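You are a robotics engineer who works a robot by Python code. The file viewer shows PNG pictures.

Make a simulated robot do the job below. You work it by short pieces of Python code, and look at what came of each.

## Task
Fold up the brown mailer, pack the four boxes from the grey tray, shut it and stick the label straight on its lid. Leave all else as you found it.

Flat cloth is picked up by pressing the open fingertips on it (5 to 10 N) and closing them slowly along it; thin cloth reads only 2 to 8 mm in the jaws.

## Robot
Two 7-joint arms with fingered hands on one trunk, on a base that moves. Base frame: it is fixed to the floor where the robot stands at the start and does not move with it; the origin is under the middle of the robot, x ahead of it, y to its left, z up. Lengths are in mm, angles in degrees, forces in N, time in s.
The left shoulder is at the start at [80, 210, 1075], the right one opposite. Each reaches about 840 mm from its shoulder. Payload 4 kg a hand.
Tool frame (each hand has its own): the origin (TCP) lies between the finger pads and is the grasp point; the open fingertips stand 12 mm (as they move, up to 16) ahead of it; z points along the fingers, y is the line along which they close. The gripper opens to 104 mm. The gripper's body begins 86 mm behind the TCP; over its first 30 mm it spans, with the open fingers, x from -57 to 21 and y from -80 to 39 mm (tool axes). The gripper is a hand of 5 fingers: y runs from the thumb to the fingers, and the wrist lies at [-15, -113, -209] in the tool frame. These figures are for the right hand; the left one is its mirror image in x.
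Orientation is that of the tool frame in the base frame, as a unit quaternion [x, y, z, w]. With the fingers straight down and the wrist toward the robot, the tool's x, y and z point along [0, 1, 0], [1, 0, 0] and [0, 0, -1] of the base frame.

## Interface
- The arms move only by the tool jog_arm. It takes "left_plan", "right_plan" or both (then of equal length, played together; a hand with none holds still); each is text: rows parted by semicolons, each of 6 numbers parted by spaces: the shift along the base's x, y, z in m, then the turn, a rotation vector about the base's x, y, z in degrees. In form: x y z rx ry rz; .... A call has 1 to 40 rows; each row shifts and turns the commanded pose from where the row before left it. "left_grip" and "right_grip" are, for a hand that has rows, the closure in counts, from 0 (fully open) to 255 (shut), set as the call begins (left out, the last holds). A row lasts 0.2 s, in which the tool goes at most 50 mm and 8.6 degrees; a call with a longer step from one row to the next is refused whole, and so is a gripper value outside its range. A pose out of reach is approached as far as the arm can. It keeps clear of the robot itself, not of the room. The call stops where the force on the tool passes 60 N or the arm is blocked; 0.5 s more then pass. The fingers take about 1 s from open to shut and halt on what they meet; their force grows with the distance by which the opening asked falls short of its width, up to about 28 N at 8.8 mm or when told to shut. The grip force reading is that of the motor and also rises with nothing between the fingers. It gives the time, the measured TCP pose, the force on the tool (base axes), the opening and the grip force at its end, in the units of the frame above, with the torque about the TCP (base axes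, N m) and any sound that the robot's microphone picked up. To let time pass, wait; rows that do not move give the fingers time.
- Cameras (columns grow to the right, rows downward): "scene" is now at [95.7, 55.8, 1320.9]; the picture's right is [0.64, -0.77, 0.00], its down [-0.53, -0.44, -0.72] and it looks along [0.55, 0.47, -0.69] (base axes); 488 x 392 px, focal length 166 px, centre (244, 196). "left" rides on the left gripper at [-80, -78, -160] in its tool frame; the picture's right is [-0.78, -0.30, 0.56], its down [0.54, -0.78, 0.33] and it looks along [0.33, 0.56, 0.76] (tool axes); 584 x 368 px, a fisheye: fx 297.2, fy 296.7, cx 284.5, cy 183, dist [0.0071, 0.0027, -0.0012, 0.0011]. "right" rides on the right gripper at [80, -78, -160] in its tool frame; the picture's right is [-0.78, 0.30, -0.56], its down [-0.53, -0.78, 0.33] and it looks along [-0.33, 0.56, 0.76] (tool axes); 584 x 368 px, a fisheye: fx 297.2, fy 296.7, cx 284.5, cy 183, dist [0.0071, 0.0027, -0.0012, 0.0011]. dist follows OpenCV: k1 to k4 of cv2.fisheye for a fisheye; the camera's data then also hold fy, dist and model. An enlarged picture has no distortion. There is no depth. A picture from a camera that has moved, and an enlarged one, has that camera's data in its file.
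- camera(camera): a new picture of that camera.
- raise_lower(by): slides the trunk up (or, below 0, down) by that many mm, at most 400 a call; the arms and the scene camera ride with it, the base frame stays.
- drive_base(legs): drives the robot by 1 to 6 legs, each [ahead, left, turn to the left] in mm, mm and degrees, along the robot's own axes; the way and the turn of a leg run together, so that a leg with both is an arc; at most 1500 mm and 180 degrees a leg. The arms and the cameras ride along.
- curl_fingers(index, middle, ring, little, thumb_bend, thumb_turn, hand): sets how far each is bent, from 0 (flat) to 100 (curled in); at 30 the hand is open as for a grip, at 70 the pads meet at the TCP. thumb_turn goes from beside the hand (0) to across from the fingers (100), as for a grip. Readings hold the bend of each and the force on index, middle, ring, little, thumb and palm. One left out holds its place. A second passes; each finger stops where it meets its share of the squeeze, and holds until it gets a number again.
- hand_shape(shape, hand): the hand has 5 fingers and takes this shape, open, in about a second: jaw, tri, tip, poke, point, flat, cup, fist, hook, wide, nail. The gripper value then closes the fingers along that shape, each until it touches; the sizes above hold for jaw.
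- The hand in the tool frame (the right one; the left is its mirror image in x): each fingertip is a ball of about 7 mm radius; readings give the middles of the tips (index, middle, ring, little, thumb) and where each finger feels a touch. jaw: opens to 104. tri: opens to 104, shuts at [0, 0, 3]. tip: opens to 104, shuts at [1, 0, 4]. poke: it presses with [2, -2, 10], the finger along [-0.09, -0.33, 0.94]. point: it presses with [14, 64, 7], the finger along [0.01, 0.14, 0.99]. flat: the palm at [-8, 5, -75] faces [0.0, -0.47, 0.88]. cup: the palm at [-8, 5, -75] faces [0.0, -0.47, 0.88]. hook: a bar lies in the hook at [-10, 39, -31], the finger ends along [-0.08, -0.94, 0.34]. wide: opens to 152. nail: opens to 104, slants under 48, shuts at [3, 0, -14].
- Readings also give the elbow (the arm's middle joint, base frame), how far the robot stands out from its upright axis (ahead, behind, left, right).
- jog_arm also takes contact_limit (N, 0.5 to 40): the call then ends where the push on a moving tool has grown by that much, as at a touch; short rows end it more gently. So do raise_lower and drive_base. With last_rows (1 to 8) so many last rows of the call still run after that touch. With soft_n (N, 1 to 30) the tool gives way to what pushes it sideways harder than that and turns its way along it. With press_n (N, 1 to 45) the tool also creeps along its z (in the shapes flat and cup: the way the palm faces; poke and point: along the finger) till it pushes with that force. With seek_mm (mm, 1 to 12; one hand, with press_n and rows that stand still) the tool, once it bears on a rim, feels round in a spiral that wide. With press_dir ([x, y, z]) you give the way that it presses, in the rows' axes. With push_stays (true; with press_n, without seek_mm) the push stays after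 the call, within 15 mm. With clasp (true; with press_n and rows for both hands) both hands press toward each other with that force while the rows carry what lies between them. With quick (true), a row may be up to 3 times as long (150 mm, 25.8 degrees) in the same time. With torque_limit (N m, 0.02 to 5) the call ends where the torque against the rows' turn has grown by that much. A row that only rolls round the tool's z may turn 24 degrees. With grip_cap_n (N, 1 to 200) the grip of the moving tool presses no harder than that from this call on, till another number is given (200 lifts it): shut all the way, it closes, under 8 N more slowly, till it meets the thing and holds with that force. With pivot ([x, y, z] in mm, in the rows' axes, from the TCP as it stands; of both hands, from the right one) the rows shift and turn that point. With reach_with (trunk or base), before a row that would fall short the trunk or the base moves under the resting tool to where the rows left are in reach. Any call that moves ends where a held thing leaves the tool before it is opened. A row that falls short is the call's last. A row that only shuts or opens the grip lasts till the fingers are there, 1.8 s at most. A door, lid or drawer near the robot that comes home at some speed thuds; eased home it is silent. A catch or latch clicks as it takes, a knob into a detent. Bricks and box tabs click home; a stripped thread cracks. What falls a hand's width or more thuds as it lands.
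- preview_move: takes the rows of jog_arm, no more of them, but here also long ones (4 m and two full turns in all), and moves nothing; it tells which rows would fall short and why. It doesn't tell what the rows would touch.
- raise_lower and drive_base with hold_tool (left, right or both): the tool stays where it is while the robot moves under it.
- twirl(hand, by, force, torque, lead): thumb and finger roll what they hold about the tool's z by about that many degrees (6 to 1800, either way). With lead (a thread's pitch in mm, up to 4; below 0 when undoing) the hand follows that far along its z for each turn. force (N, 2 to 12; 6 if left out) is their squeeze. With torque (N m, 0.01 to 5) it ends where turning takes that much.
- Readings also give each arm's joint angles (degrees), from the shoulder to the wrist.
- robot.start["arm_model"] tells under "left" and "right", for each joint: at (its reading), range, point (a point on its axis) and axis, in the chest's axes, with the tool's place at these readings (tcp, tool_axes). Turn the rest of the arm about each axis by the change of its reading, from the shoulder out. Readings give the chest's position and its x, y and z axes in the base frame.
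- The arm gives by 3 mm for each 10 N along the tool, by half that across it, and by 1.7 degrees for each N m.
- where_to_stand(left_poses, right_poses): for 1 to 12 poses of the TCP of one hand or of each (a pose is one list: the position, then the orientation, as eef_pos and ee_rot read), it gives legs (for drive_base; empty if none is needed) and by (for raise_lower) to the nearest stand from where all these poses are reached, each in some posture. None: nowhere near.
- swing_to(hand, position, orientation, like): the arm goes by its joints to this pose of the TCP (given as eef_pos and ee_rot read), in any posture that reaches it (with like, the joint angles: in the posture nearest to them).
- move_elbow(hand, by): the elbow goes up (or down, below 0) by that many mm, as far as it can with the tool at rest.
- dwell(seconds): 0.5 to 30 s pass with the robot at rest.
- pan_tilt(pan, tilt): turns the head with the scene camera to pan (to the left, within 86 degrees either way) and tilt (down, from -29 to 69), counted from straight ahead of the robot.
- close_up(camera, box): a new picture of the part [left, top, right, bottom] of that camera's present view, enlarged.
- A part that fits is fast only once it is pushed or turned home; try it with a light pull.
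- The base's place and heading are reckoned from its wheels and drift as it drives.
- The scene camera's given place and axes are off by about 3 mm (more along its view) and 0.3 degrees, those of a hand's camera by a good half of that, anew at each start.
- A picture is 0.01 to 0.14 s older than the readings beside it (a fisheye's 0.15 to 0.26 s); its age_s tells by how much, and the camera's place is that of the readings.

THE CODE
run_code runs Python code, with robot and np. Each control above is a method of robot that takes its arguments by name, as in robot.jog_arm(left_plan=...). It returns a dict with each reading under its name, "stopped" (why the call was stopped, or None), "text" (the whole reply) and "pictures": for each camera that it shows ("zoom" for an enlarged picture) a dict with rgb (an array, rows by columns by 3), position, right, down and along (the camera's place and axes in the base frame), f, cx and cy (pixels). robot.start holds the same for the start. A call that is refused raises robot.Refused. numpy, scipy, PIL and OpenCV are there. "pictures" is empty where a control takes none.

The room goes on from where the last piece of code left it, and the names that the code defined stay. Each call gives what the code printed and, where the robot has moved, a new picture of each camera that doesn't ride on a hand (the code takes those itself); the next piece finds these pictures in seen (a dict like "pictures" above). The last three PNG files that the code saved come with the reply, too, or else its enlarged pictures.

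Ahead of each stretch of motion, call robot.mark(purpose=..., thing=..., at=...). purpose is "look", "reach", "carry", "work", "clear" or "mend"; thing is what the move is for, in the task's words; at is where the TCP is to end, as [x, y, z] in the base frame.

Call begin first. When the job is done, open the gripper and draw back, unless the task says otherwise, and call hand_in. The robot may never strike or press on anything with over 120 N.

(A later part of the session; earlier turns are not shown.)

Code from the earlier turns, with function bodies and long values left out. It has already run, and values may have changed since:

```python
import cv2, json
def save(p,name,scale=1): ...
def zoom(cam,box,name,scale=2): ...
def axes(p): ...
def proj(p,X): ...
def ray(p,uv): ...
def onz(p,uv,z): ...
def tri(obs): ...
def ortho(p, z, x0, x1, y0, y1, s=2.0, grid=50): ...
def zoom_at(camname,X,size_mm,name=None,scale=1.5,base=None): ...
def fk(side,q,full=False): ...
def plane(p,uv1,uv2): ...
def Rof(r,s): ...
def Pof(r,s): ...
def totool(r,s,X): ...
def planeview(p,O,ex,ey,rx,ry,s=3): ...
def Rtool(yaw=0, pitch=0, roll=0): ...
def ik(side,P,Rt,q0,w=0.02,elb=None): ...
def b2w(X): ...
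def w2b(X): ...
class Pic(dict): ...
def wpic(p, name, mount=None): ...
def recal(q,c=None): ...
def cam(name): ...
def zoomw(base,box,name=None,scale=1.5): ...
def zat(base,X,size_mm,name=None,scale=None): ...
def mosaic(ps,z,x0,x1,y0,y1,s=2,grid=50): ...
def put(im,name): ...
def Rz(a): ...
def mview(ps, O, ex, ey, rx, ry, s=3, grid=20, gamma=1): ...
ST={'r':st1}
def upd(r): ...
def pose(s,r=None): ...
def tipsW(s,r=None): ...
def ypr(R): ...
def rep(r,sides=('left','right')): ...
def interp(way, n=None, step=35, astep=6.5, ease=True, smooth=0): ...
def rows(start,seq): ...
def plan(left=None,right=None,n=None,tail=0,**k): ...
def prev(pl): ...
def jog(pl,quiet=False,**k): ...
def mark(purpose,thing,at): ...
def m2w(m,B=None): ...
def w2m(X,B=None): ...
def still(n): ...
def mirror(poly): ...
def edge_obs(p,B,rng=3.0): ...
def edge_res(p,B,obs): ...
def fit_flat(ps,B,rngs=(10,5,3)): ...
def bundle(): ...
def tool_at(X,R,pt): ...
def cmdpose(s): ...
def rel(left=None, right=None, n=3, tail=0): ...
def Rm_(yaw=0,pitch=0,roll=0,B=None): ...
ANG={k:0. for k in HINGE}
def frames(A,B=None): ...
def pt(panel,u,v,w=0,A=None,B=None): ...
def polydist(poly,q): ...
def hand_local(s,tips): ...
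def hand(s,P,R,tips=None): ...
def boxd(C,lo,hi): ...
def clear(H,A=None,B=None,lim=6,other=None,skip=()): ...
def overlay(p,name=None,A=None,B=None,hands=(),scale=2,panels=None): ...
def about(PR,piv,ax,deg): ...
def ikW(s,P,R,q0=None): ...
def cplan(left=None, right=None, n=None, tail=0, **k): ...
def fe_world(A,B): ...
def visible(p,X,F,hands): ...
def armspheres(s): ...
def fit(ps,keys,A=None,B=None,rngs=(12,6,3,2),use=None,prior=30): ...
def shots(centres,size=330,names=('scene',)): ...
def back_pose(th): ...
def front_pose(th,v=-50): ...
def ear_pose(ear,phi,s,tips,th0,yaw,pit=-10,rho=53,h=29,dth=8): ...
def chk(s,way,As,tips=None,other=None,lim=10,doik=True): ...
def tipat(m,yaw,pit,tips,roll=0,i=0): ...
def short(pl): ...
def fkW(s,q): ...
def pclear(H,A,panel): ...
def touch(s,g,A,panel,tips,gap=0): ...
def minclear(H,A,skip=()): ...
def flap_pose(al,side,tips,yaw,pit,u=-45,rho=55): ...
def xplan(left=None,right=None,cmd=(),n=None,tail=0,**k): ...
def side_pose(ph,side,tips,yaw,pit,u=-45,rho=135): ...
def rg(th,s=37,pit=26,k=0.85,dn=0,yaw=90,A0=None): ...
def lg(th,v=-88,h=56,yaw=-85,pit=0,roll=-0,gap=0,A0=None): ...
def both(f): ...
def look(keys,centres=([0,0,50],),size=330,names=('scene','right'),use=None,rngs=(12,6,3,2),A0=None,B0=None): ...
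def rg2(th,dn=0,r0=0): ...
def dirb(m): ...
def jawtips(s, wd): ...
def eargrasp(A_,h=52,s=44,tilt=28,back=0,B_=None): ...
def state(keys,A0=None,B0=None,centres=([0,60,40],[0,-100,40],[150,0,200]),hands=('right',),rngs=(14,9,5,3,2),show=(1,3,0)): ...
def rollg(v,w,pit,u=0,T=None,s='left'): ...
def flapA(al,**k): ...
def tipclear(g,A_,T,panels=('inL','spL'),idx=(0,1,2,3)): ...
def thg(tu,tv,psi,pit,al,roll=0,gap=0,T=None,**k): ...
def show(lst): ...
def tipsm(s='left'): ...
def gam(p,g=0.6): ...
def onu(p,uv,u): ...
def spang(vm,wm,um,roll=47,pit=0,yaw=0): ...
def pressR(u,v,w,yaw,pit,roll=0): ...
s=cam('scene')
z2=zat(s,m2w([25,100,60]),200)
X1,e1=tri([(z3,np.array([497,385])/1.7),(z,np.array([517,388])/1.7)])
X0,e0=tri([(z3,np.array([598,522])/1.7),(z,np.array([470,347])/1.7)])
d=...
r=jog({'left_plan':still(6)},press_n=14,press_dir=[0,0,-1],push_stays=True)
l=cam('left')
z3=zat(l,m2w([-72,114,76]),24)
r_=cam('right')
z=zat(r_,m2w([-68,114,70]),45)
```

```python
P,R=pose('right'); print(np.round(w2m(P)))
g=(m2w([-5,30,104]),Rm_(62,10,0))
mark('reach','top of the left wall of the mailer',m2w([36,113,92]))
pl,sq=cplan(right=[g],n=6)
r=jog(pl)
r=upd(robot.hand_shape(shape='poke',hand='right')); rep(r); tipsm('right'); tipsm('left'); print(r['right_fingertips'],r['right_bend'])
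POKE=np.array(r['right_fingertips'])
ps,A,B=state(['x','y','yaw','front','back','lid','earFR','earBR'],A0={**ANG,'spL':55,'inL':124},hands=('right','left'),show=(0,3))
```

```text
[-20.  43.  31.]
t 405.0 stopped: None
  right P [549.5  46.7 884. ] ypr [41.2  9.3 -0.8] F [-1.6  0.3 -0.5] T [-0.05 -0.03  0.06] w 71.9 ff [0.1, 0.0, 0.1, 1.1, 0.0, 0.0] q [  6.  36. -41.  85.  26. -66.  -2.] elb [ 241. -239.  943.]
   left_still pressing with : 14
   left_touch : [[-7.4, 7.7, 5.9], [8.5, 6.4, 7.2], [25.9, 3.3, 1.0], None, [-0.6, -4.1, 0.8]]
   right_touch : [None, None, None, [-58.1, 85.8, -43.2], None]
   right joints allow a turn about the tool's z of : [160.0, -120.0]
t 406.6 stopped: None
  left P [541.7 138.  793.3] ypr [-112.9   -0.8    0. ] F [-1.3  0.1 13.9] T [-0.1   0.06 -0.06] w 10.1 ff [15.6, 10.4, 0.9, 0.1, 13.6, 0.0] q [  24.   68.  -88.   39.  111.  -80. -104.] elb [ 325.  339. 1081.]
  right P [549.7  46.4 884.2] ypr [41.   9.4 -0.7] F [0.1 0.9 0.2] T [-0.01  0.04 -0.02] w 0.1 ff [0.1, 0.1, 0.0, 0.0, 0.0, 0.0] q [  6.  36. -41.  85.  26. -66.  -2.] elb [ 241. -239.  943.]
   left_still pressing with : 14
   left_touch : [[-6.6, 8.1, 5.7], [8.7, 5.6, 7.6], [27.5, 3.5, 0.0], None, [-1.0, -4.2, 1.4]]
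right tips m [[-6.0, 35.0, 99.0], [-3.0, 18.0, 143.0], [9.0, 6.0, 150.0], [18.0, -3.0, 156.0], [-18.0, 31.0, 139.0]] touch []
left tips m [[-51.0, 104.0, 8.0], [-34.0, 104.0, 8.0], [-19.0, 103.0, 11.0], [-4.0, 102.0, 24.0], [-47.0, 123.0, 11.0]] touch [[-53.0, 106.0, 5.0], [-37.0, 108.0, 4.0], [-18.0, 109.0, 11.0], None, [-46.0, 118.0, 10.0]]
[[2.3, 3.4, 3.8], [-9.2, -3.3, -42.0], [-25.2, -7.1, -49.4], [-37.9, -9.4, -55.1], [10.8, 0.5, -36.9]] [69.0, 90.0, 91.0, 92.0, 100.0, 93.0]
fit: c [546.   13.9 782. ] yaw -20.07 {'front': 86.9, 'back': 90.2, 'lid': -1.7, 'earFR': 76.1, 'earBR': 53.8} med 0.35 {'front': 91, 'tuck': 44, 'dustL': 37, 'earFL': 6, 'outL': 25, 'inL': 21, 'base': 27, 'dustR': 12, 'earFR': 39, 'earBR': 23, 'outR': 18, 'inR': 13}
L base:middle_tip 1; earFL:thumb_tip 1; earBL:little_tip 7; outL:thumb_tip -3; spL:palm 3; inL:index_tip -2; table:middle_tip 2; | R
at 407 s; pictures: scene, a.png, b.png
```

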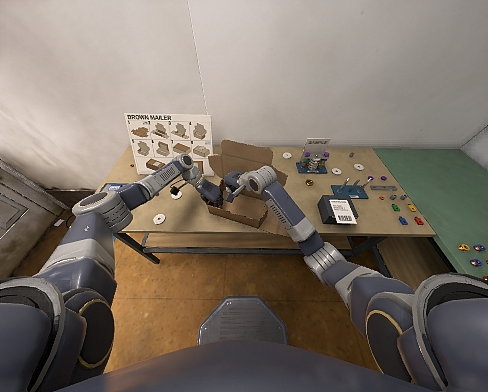

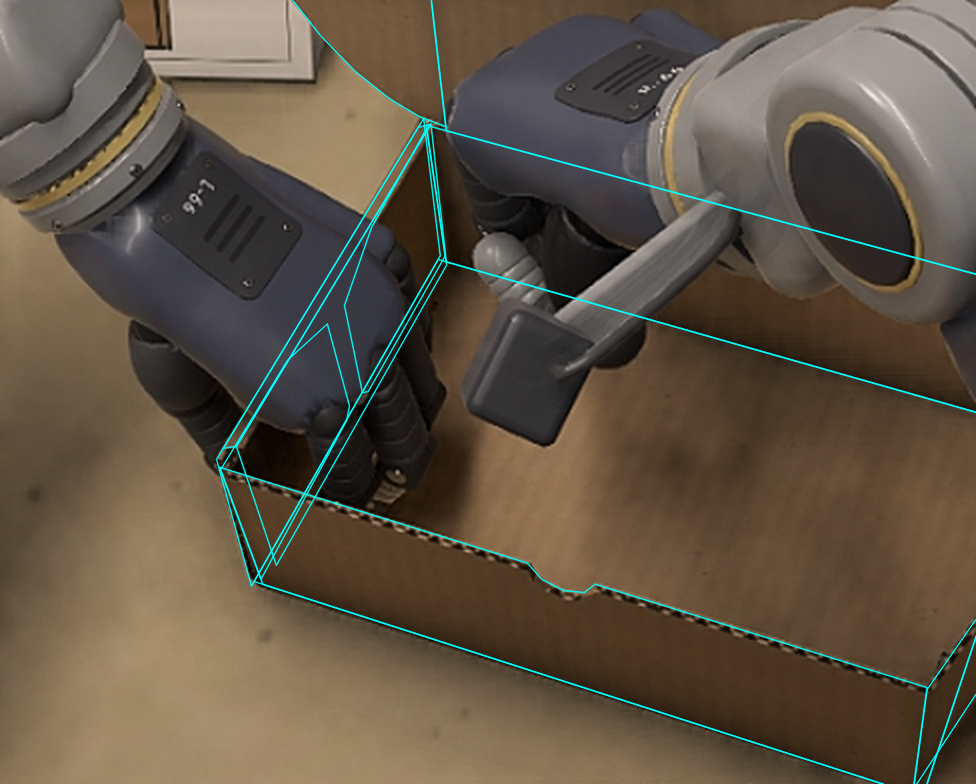

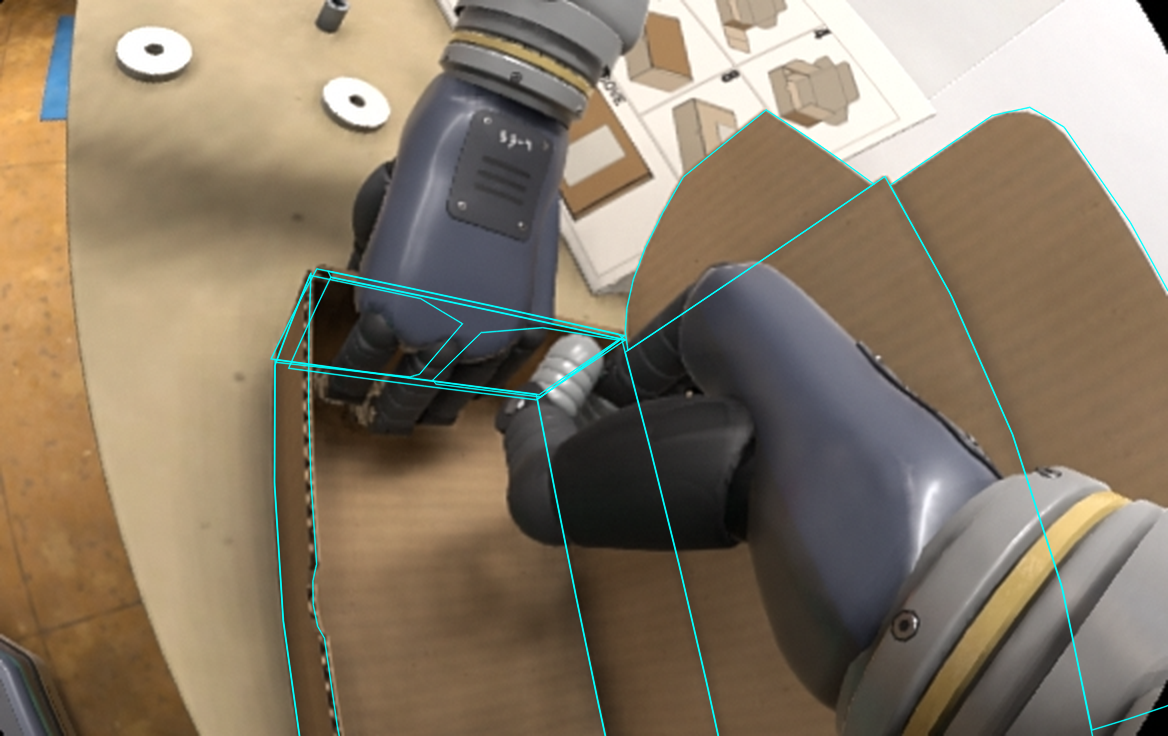

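```python
BOX=B; ANG.update(A); Mz=Rz(BOX['yaw'])
r_=cam('right'); z=zat(r_,m2w([20,110,35]),140); put(cv2.resize(gam(z,0.45),None,fx=1.6,fy=1.6,interpolation=cv2.INTER_CUBIC),'a.png')
HL=hand('left',*pose('left'))
for u in (22,27,32):
  for yw,pit,ro in ((62,12,0),(50,12,0),(75,12,0),(62,12,8),(62,12,-8)):
    g=tool_at(m2w([u,113,86]),Rm_(yw,pit,ro),POKE[0])
    print(u,yw,pit,ro,clear(hand('right',*g,tips=POKE),other=HL,lim=25,skip=('spL','inL','outL','earBL','earFL')))
print(np.round(ikW('right',*tool_at(m2w([27,113,86]),Rm_(62,12,0),POKE[0]))[0]))
```

```text
22 62 12 0 lid:palm 4; dustL:little 12; other:thumb 3;
22 50 12 0 lid:little 10; dustL:ring 17; other:thumb -2;
22 75 12 0 lid:palm -2; tuck:wrist 24; dustL:little 2; other:index 7;
22 62 12 8 lid:palm -6; dustL:ring 6; other:index_tip 7;
22 62 12 -8 lid:little 14; dustL:little 16; other:thumb -2;
27 62 12 0 lid:palm -1; dustL:little 9; other:thumb 5;
27 50 12 0 lid:little 5; dustL:ring 12; other:thumb -0;
27 75 12 0 lid:palm -7; tuck:wrist 19; dustL:little -1; other:thumb 9;
27 62 12 8 lid:palm -11; dustL:ring 2; other:thumb 9;
27 62 12 -8 lid:little 9; dustL:little 12; other:thumb 0;
32 62 12 0 lid:palm -6; dustL:ring 4; other:thumb 5;
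32 50 12 0 lid:little -0; dustL:ring 7; other:thumb 1;
32 75 12 0 lid:palm -12; tuck:wrist 14; dustL:little -4; other:thumb 11;
32 62 12 8 lid:palm -13; dustL:ring -2; other:thumb 9;
32 62 12 -8 lid:little 4; dustL:little 7; other:thumb 2;
[ -5.  47. -41.  62.  30. -51.  -2.]
at 407 s; pictures: a.png
```

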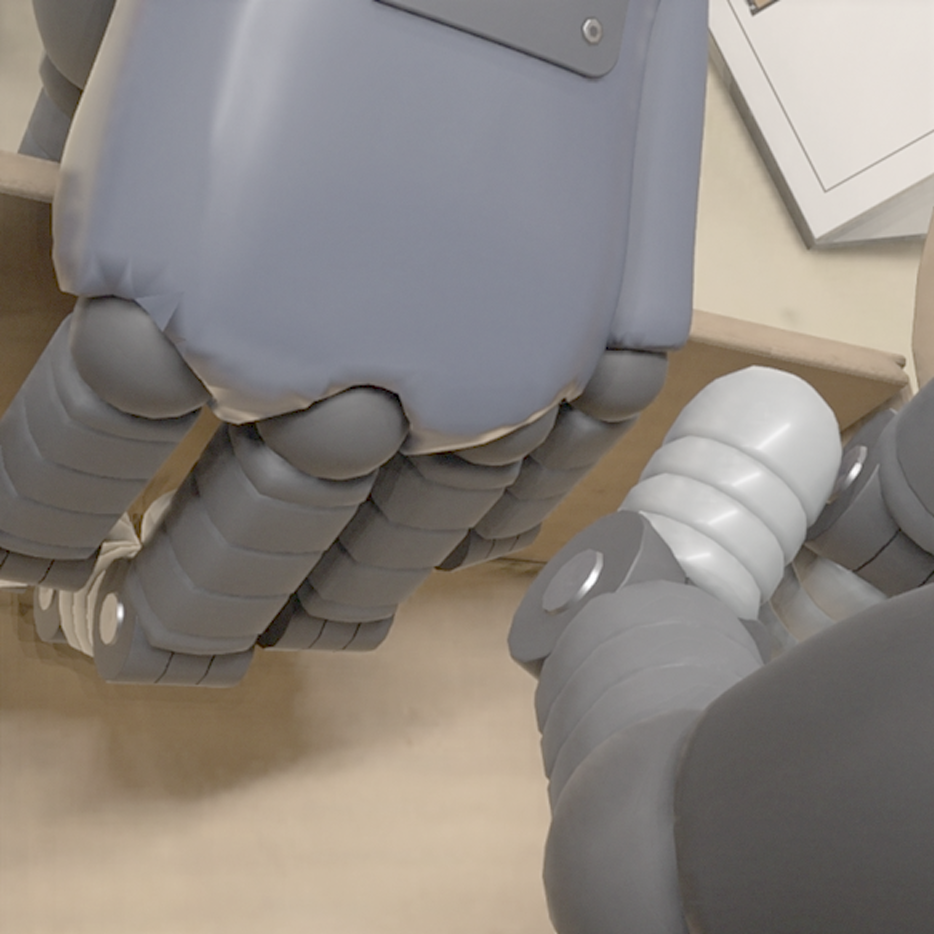

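```python
Rp=Rm_(65,12,0)
w=[tool_at(m2w([24,62,100]),Rp,POKE[0]),tool_at(m2w([29,100,98]),Rp,POKE[0]),tool_at(m2w([29,113,91]),Rp,POKE[0])]
pl,sq=plan(right=w,smooth=1,step=22)
for i,g in enumerate(sq['right']): print(i,np.round(w2m(g[0]+g[1]@POKE[0])),clear(hand('right',*g,tips=POKE),other=HL,lim=10))
r=jog(pl); tipsm('right')
P,R=pose('right'); tip=w2m(P+R@np.array(r['right_fingertips'][0])); print(tip)
mark('work','top of the left wall of the mailer',m2w([29,113,86]))
dv=np.clip(113-tip[1],-3,3)
pl,sq=plan(right=[(P+Mz@[0,dv,-3],R)],n=2,tail=8)
r=jog(pl,press_n=30,press_dir=[0,0,-1]); rep(r,['left']); tipsm('right'); tipsm('left')
l=cam('left'); z3=zat(l,m2w([-72,114,76]),24); put(cv2.resize(gam(z3,0.8),None,fx=1.5,fy=1.5,interpolation=cv2.INTER_CUBIC),'a.png')
r_=cam('right'); z=zat(r_,m2w([-10,110,55]),150); put(cv2.resize(gam(z,0.5),None,fx=1.6,fy=1.6,interpolation=cv2.INTER_CUBIC),'b.png')
```

```text
0 [-1. 39. 99.] 
1 [ 13.  49. 100.] 
2 [ 23.  60. 100.] lid:palm 2; other:index 27;
3 [ 28.  75. 100.] lid:palm -3; other:index_tip 20;
4 [29. 93. 99.] lid:palm -4; other:index_tip 13;
5 [ 29. 108.  95.] lid:palm -5; dustL:ring 8; spL:index_tip 9; inL:index_tip 9; other:index_tip 12;
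6 [ 29. 113.  91.] lid:palm -5; dustL:little 5; outL:index_tip 9; spL:index_tip 5; inL:index_tip 5; other:thumb 10;
t 408.5 stopped: None
  right P [611.9 103.6 878.8] ypr [44.7 12.3 -0.1] F [-1.5  0.4  0.4] T [-0.04 -0.11  0.  ] w 0.1 ff [0.0, 0.0, 0.1, 1.6, 0.1, 0.1] q [ -4.  47. -38.  63.  34. -53.  -8.] elb [ 287. -204.  981.]
   left_still pressing with : 14
   left_touch : [[-7.5, 8.2, 6.3], [8.7, 5.5, 6.9], [27.6, 3.6, 0.3], None, [-1.0, -3.4, 1.6]]
   right_touch : [None, None, None, [-53.3, 18.6, -42.6], None]
   right joints allow a turn about the tool's z of : [110.0, -60.0]
right tips m [[30.0, 109.0, 93.0], [34.0, 91.0, 142.0], [46.0, 80.0, 149.0], [56.0, 72.0, 156.0], [21.0, 99.0, 136.0]] touch [None, None, None, [83.0, 92.0, 142.0], None]
[ 29.532 108.783  93.462]
t 411.0 stopped: None
  right P [614.7 110.5 840.5] ypr [44.8 12.7 -0.1] F [1.9 6.1 4.4] T [-0.01 -0.11 -0.05] w 0.1 ff [7.9, 0.0, 0.0, 2.3, 0.1, 0.0] q [ -6.  45. -38.  57.  34. -46. -10.] elb [ 281. -199.  975.]
   left_mean force : [1.03, -0.35, 13.89]
   left_still pressing with : 14
   left_touch : [[-7.8, 8.7, 6.4], [11.2, 5.9, 4.7], [27.0, 3.8, -0.5], None, [-1.0, -3.9, 1.8]]
   right_mean force : [-2.06, 2.3, 13.94]
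   right_touch : [[-1.1, 4.2, 4.0], None, None, [-53.7, 19.3, -43.2], None]
   right joints allow a turn about the tool's z of : [110.0, -60.0]
t 411.0 stopped: None
  left P [541.6 137.8 793.3] ypr [-112.9   -0.8   -0.1] F [-0.1 -2.1 12.1] T [-0.04  0.12 -0.01] w 10.4 ff [18.6, 5.0, 1.3, 0.0, 11.7, 0.0] q [  23.   68.  -88.   39.  111.  -80. -104.] elb [ 325.  339. 1081.]
   left_mean force : [1.03, -0.35, 13.89]
   left_still pressing with : 14
   left_touch : [[-7.8, 8.7, 6.4], [11.2, 5.9, 4.7], [27.0, 3.8, -0.5], None, [-1.0, -3.9, 1.8]]
   right_mean force : [-2.06, 2.3, 13.94]
   right_touch : [[-1.1, 4.2, 4.0], None, None, [-53.7, 19.3, -43.2], None]
   right joints allow a turn about the tool's z of : [110.0, -60.0]
right tips m [[34.0, 123.0, 55.0], [34.0, 98.0, 104.0], [46.0, 87.0, 110.0], [56.0, 78.0, 117.0], [20.0, 105.0, 97.0]] touch [[35.0, 118.0, 56.0], None, None, [84.0, 100.0, 105.0], None]
left tips m [[-53.0, 106.0, 8.0], [-35.0, 104.0, 8.0], [-20.0, 104.0, 11.0], [-5.0, 103.0, 24.0], [-48.0, 124.0, 10.0]] touch [[-55.0, 107.0, 5.0], [-36.0, 108.0, 6.0], [-20.0, 110.0, 12.0], None, [-47.0, 119.0, 10.0]]
at 411 s; pictures: scene, a.png, b.png
```

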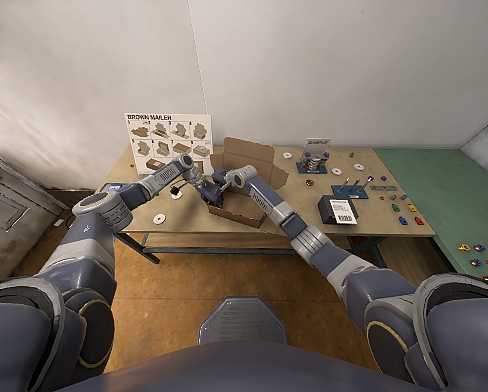

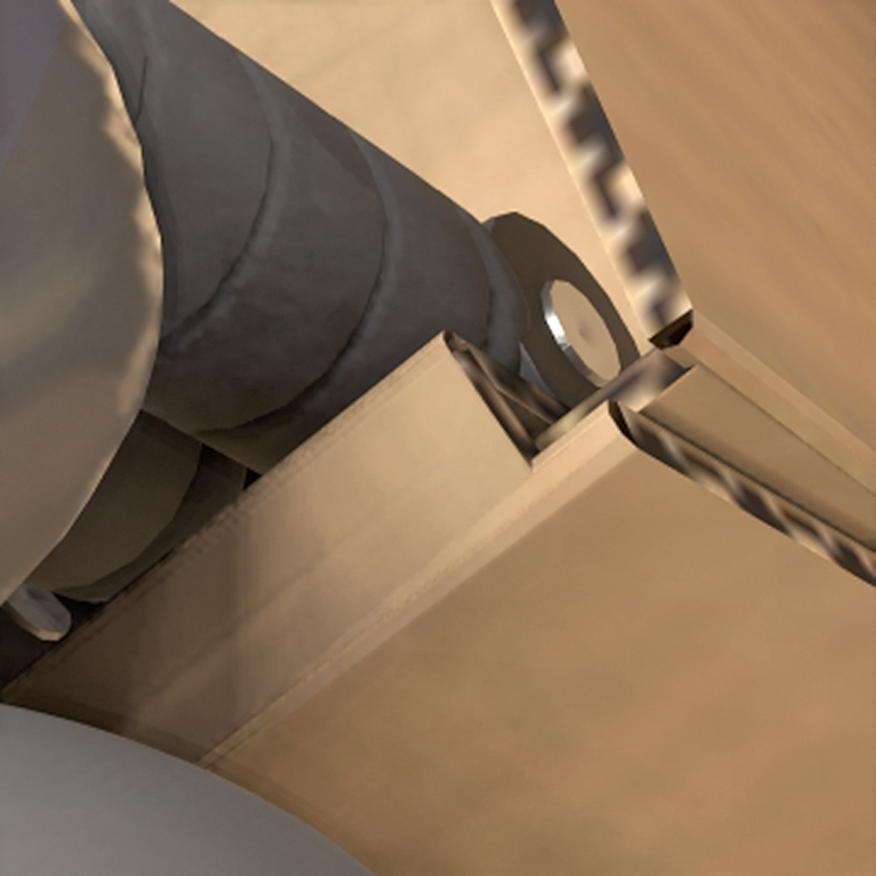

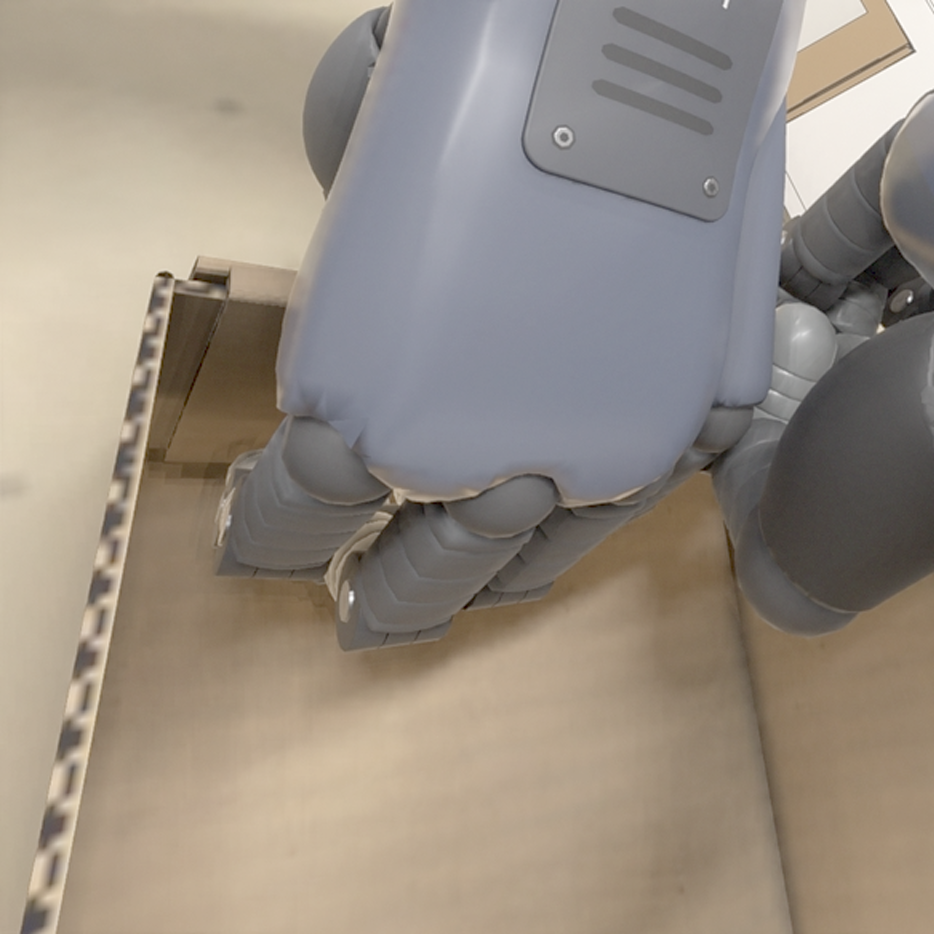

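```python
Pc,Rc=cmdpose('right'); print('cmd tip',np.round(w2m(Pc+Rc@POKE[0]),1),np.round(ypr(Rc),1))
Rp=Rm_(65,12,0)
w=[tool_at(m2w([31,122,70]),Rp,POKE[0]),tool_at(m2w([30,121,92]),Rp,POKE[0]),tool_at(m2w([29,113,95]),Rp,POKE[0]),tool_at(m2w([29,111,90]),Rp,POKE[0])]
mark('mend','top of the left wall of the mailer',m2w([29,111,90]))
pl,sq=cplan(right=w,smooth=1,step=14,tail=1)
r=jog(pl); tipsm('right')
Pc,Rc=cmdpose('right'); print('cmd tip',np.round(w2m(Pc+Rc@POKE[0]),1))
P,R=pose('right'); print(np.round(w2m(P+R@np.array(r['right_fingertips'][0])),1),r['right_fingertips'][0])
r_=cam('right'); z=zat(r_,m2w([15,112,75]),110); put(cv2.resize(gam(z,0.5),None,fx=1.6,fy=1.6,interpolation=cv2.INTER_CUBIC),'b.png')
s=cam('scene'); z2=zat(s,m2w([25,110,70]),130); put(cv2.resize(gam(z2,0.6),None,fx=2,fy=2,interpolation=cv2.INTER_CUBIC),'a.png')
l=cam('left'); z3=zat(l,m2w([-72,114,76]),24); put(cv2.resize(gam(z3,0.8),None,fx=1.5,fy=1.5,interpolation=cv2.INTER_CUBIC),'c.png')
```

```text
cmd tip [ 31.4 114.4  52. ] [44.2 12.  -0.3]
t 412.9 stopped: None
  right P [610.7 103.4 875.3] ypr [45.5 12.2  0.4] F [-0.   0.1 -0.6] T [ 0.   -0.01  0.01] w 0.1 ff [0.0, 0.0, 0.0, 0.0, 0.0, 0.1] q [ -4.  47. -38.  62.  35. -53. -10.] elb [ 289. -205.  984.]
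   left_still pressing with : 14
   left_touch : [[-8.4, 8.0, 7.4], [9.6, 6.2, 4.6], [27.1, 4.6, -0.2], None, [-1.2, -4.2, 1.3]]
   right joints allow a turn about the tool's z of : [110.0, -60.0]
right tips m [[28.0, 107.0, 90.0], [33.0, 90.0, 139.0], [45.0, 79.0, 145.0], [55.0, 70.0, 152.0], [20.0, 97.0, 132.0]] touch []
cmd tip [ 29.1 111.7  90. ]
[ 27.6 107.2  90.4] [2.6, -0.7, 2.8]
at 413 s; pictures: scene, b.png, a.png, c.png
```

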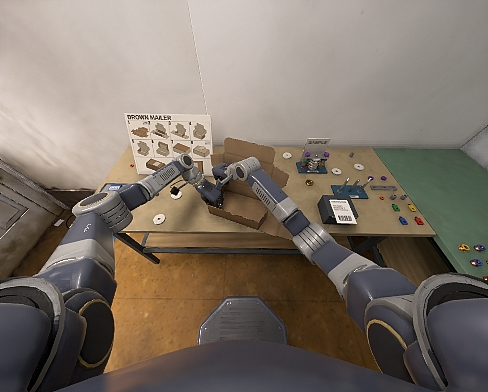

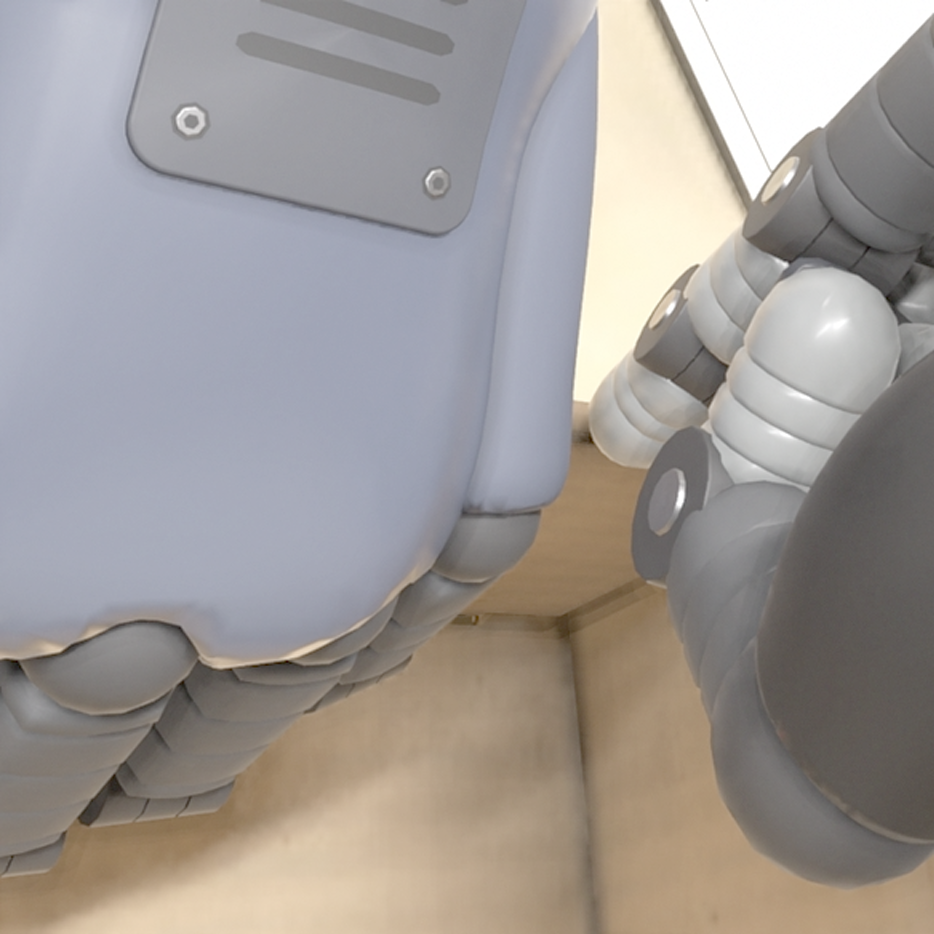

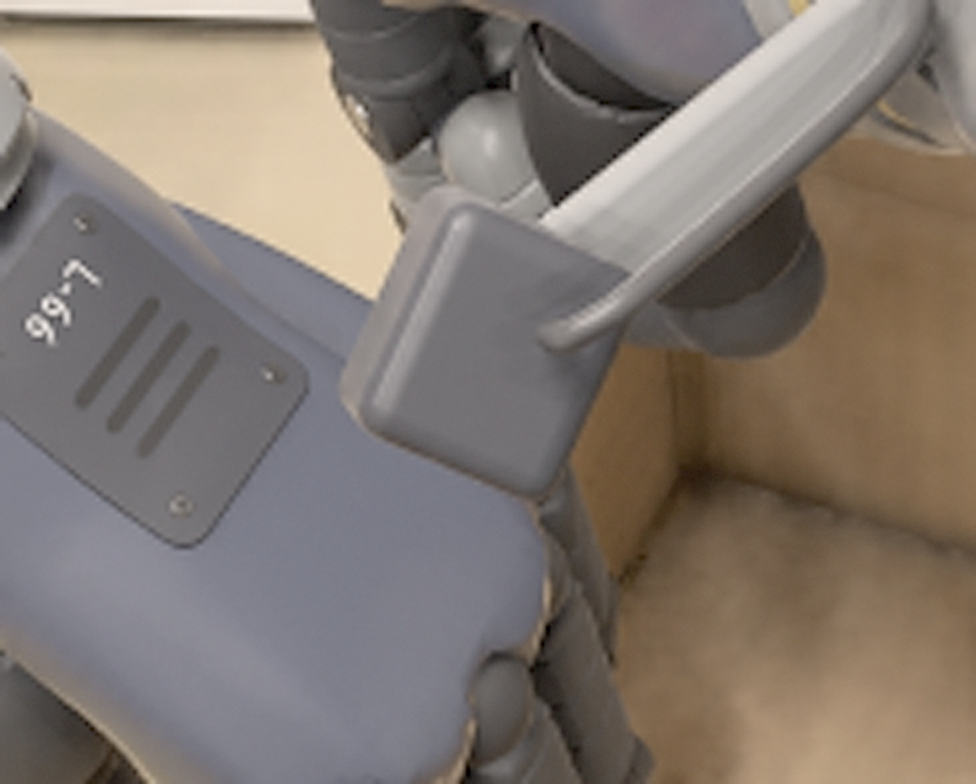

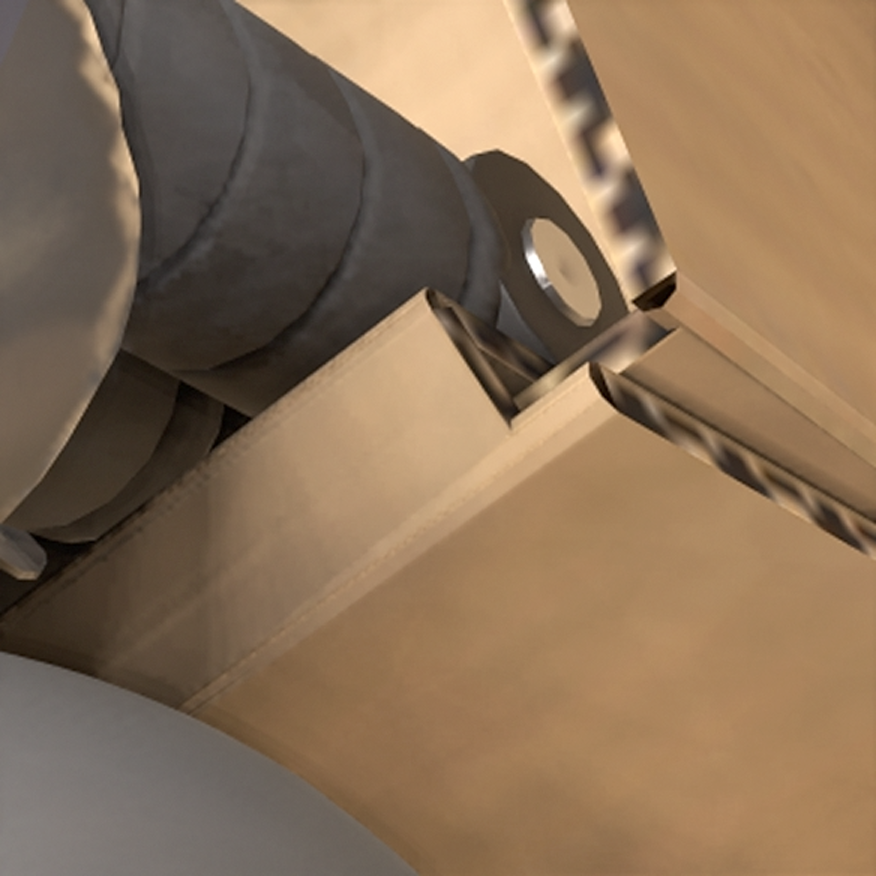

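```python
POKE=np.array(ST['r']['right_fingertips'])
ps,A,B=state(['x','y','yaw','front','back','lid','earFR','earBR'],A0={**ANG,'spL':60,'inL':119},hands=('right','left'),show=())
r_=cam('right'); z=zat(r_,m2w([25,112,78]),60); im=cv2.resize(gam(z,0.6),None,fx=1.7,fy=1.7,interpolation=cv2.INTER_CUBIC)
P,R=pose('right')
for X,c in [(m2w([u,112.4,79.2],B),(0,255,255)) for u in range(0,76,4)]+[(m2w([u,118.3,75.8],B),(255,255,0)) for u in range(0,76,4)]+[(P+R@POKE[0],(255,0,0))]:
    uv=proj(z,X)*1.7; cv2.circle(im,(int(uv[0]),int(uv[1])),3,c,-1)
put(im,'a.png'); print(w2m(r_['position'],B),w2m(P+R@POKE[0],B))
z=zat(r_,m2w([-68,114,70]),45); im=cv2.resize(gam(z,0.6),None,fx=1.7,fy=1.7,interpolation=cv2.INTER_CUBIC)
for X,c in [(m2w([u,112.4,79.2],B),(0,255,255)) for u in np.arange(-73.5,-40,4)]+[(m2w([u,118.3,75.8],B),(255,255,0)) for u in np.arange(-73.5,-40,4)]:
    uv=proj(z,X)*1.7; cv2.circle(im,(int(uv[0]),int(uv[1])),3,c,-1)
put(im,'b.png')
z=zat(r_,m2w([55,110,3]),50); put(cv2.resize(gam(z,0.45),None,fx=1.7,fy=1.7,interpolation=cv2.INTER_CUBIC),'c.png')
```

```text
fit: c [542.  13. 782.] yaw -21.57 {'front': 86.6, 'back': 87.5, 'lid': -3.0, 'earFR': 75.6, 'earBR': 51.9} med 0.38 {'front': 81, 'tuck': 40, 'dustL': 18, 'earFL': 6, 'outL': 17, 'inL': 9, 'base': 24, 'dustR': 35, 'earFR': 41, 'earBR': 22, 'outR': 18, 'inR': 14}
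L base:middle_tip 1; earFL:index_tip -0; earBL:little_tip 6; outL:thumb_tip -2; spL:palm 2; inL:index_tip -4; table:middle_tip 3; | R lid:palm 3; dustL:little 9; outL:index_tip 9; spL:index_tip 5; inL:index_tip 5;
[-85.092  41.284 233.224] [ 28.166 110.245  90.434]
at 413 s; pictures: a.png, b.png, c.png
```

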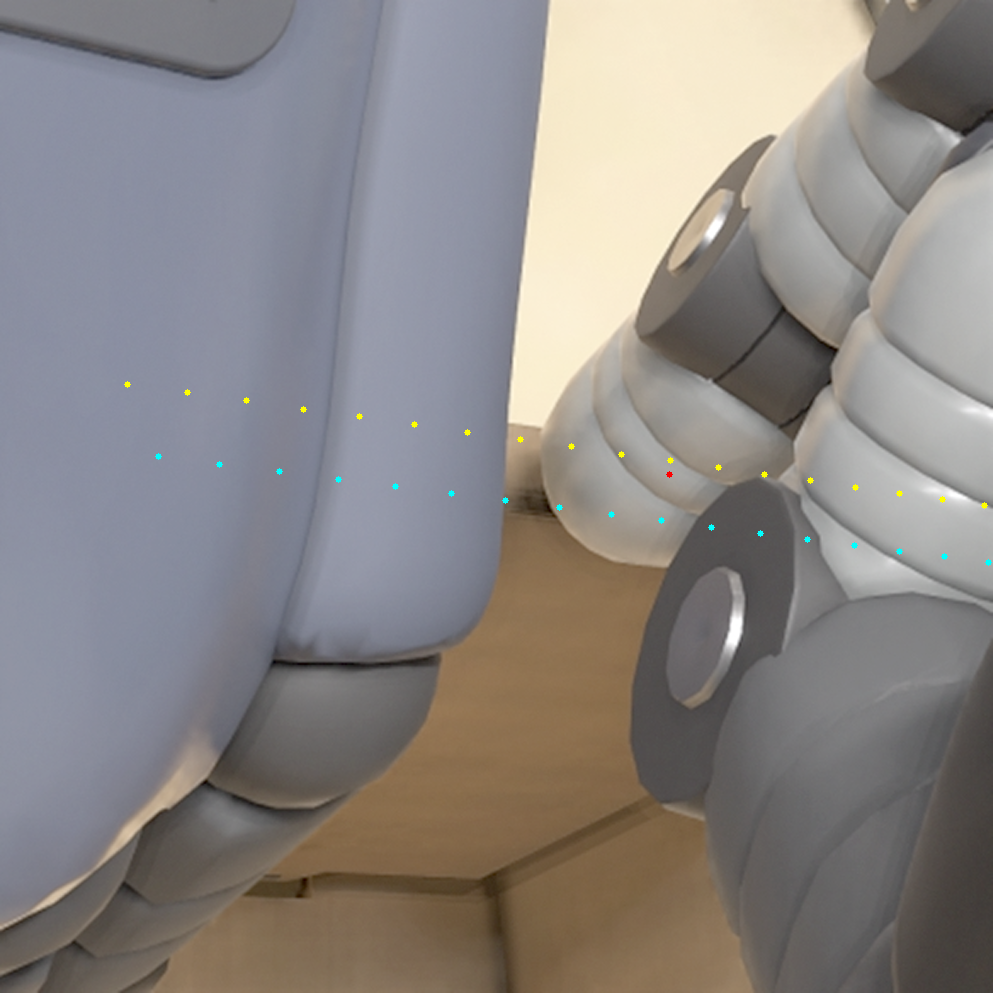

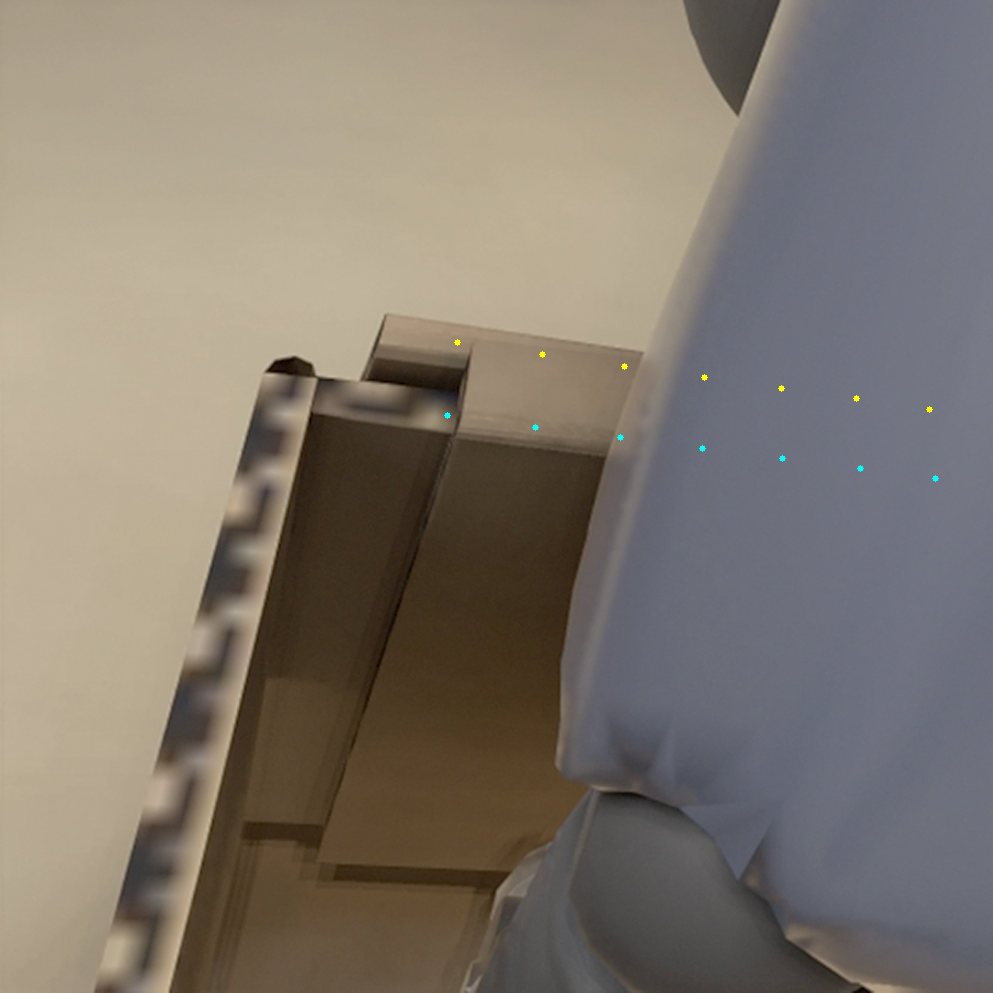

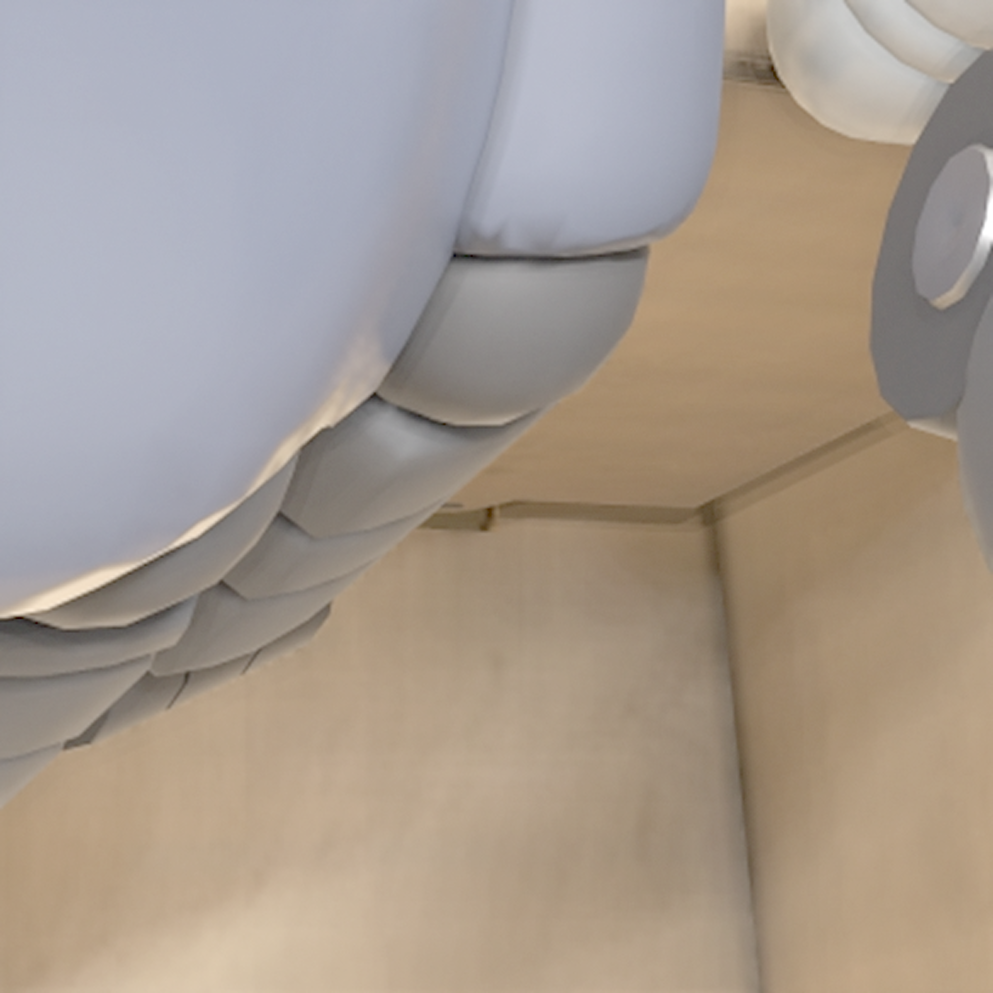

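```python
BOX=B; ANG.update(A); Mz=Rz(BOX['yaw'])
P,R=pose('right')
mark('work','top of the left wall of the mailer',P+[0,0,-8])
pl,sq=plan(right=[(P+Mz@[0,0.7,-3],R),(P+Mz@[0,0.7,-17],R)],n=7,ease=False,tail=1)
r=jog(pl,contact_limit=32); rep(r,['left']); tipsm('right'); tipsm('left'); print(r['right_fingertips'][0])
l=cam('left'); z3=zat(l,m2w([-72,114,76]),24); put(cv2.resize(gam(z3,0.8),None,fx=1.5,fy=1.5,interpolation=cv2.INTER_CUBIC),'a.png')
r_=cam('right'); z=zat(r_,m2w([30,110,55]),90); put(cv2.resize(gam(z,0.5),None,fx=1.6,fy=1.6,interpolation=cv2.INTER_CUBIC),'b.png')
```

```text
t 414.7 stopped: None
  right P [610.4 105.8 869.4] ypr [45.5 13.1  0.5] F [-0.4  0.2 15.7] T [-0.02 -0.02 -0.01] w 0.1 ff [14.6, 0.0, 0.1, 0.1, 0.1, 0.0] q [ -5.  46. -37.  61.  35. -50. -10.] elb [ 285. -204.  978.]
   left_still pressing with : 14
   left_touch : [[-7.3, 7.5, 6.5], [9.6, 6.1, 4.7], [27.5, 5.6, 0.0], None, [-1.4, -4.1, 0.5]]
   right_touch : [[-0.6, 0.0, 9.7], None, None, None, None]
   right joints allow a turn about the tool's z of : [110.0, -60.0]
t 414.7 stopped: None
  left P [540.9 138.1 794. ] ypr [-112.8   -0.8    0.1] F [ 1.6 -1.8 12.8] T [-0.06  0.1  -0.06] w 10.8 ff [16.8, 5.6, 1.5, 0.1, 12.2, 0.1] q [  23.   68.  -88.   39.  111.  -80. -104.] elb [ 327.  337. 1085.]
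   left_still pressing with : 14
   left_touch : [[-7.3, 7.5, 6.5], [9.6, 6.1, 4.7], [27.5, 5.6, 0.0], None, [-1.4, -4.1, 0.5]]
   right_touch : [[-0.6, 0.0, 9.7], None, None, None, None]
   right joints allow a turn about the tool's z of : [110.0, -60.0]
right tips m [[27.0, 112.0, 85.0], [33.0, 95.0, 133.0], [45.0, 84.0, 139.0], [55.0, 76.0, 145.0], [19.0, 101.0, 126.0]] touch [[31.0, 113.0, 78.0], None, None, None, None]
left tips m [[-53.0, 107.0, 9.0], [-37.0, 106.0, 9.0], [-20.0, 106.0, 11.0], [-5.0, 105.0, 24.0], [-48.0, 125.0, 11.0]] touch [[-54.0, 109.0, 5.0], [-38.0, 110.0, 7.0], [-20.0, 110.0, 12.0], None, [-48.0, 120.0, 12.0]]
[2.6, -0.7, 2.8]
at 415 s; pictures: scene, a.png, b.png
```

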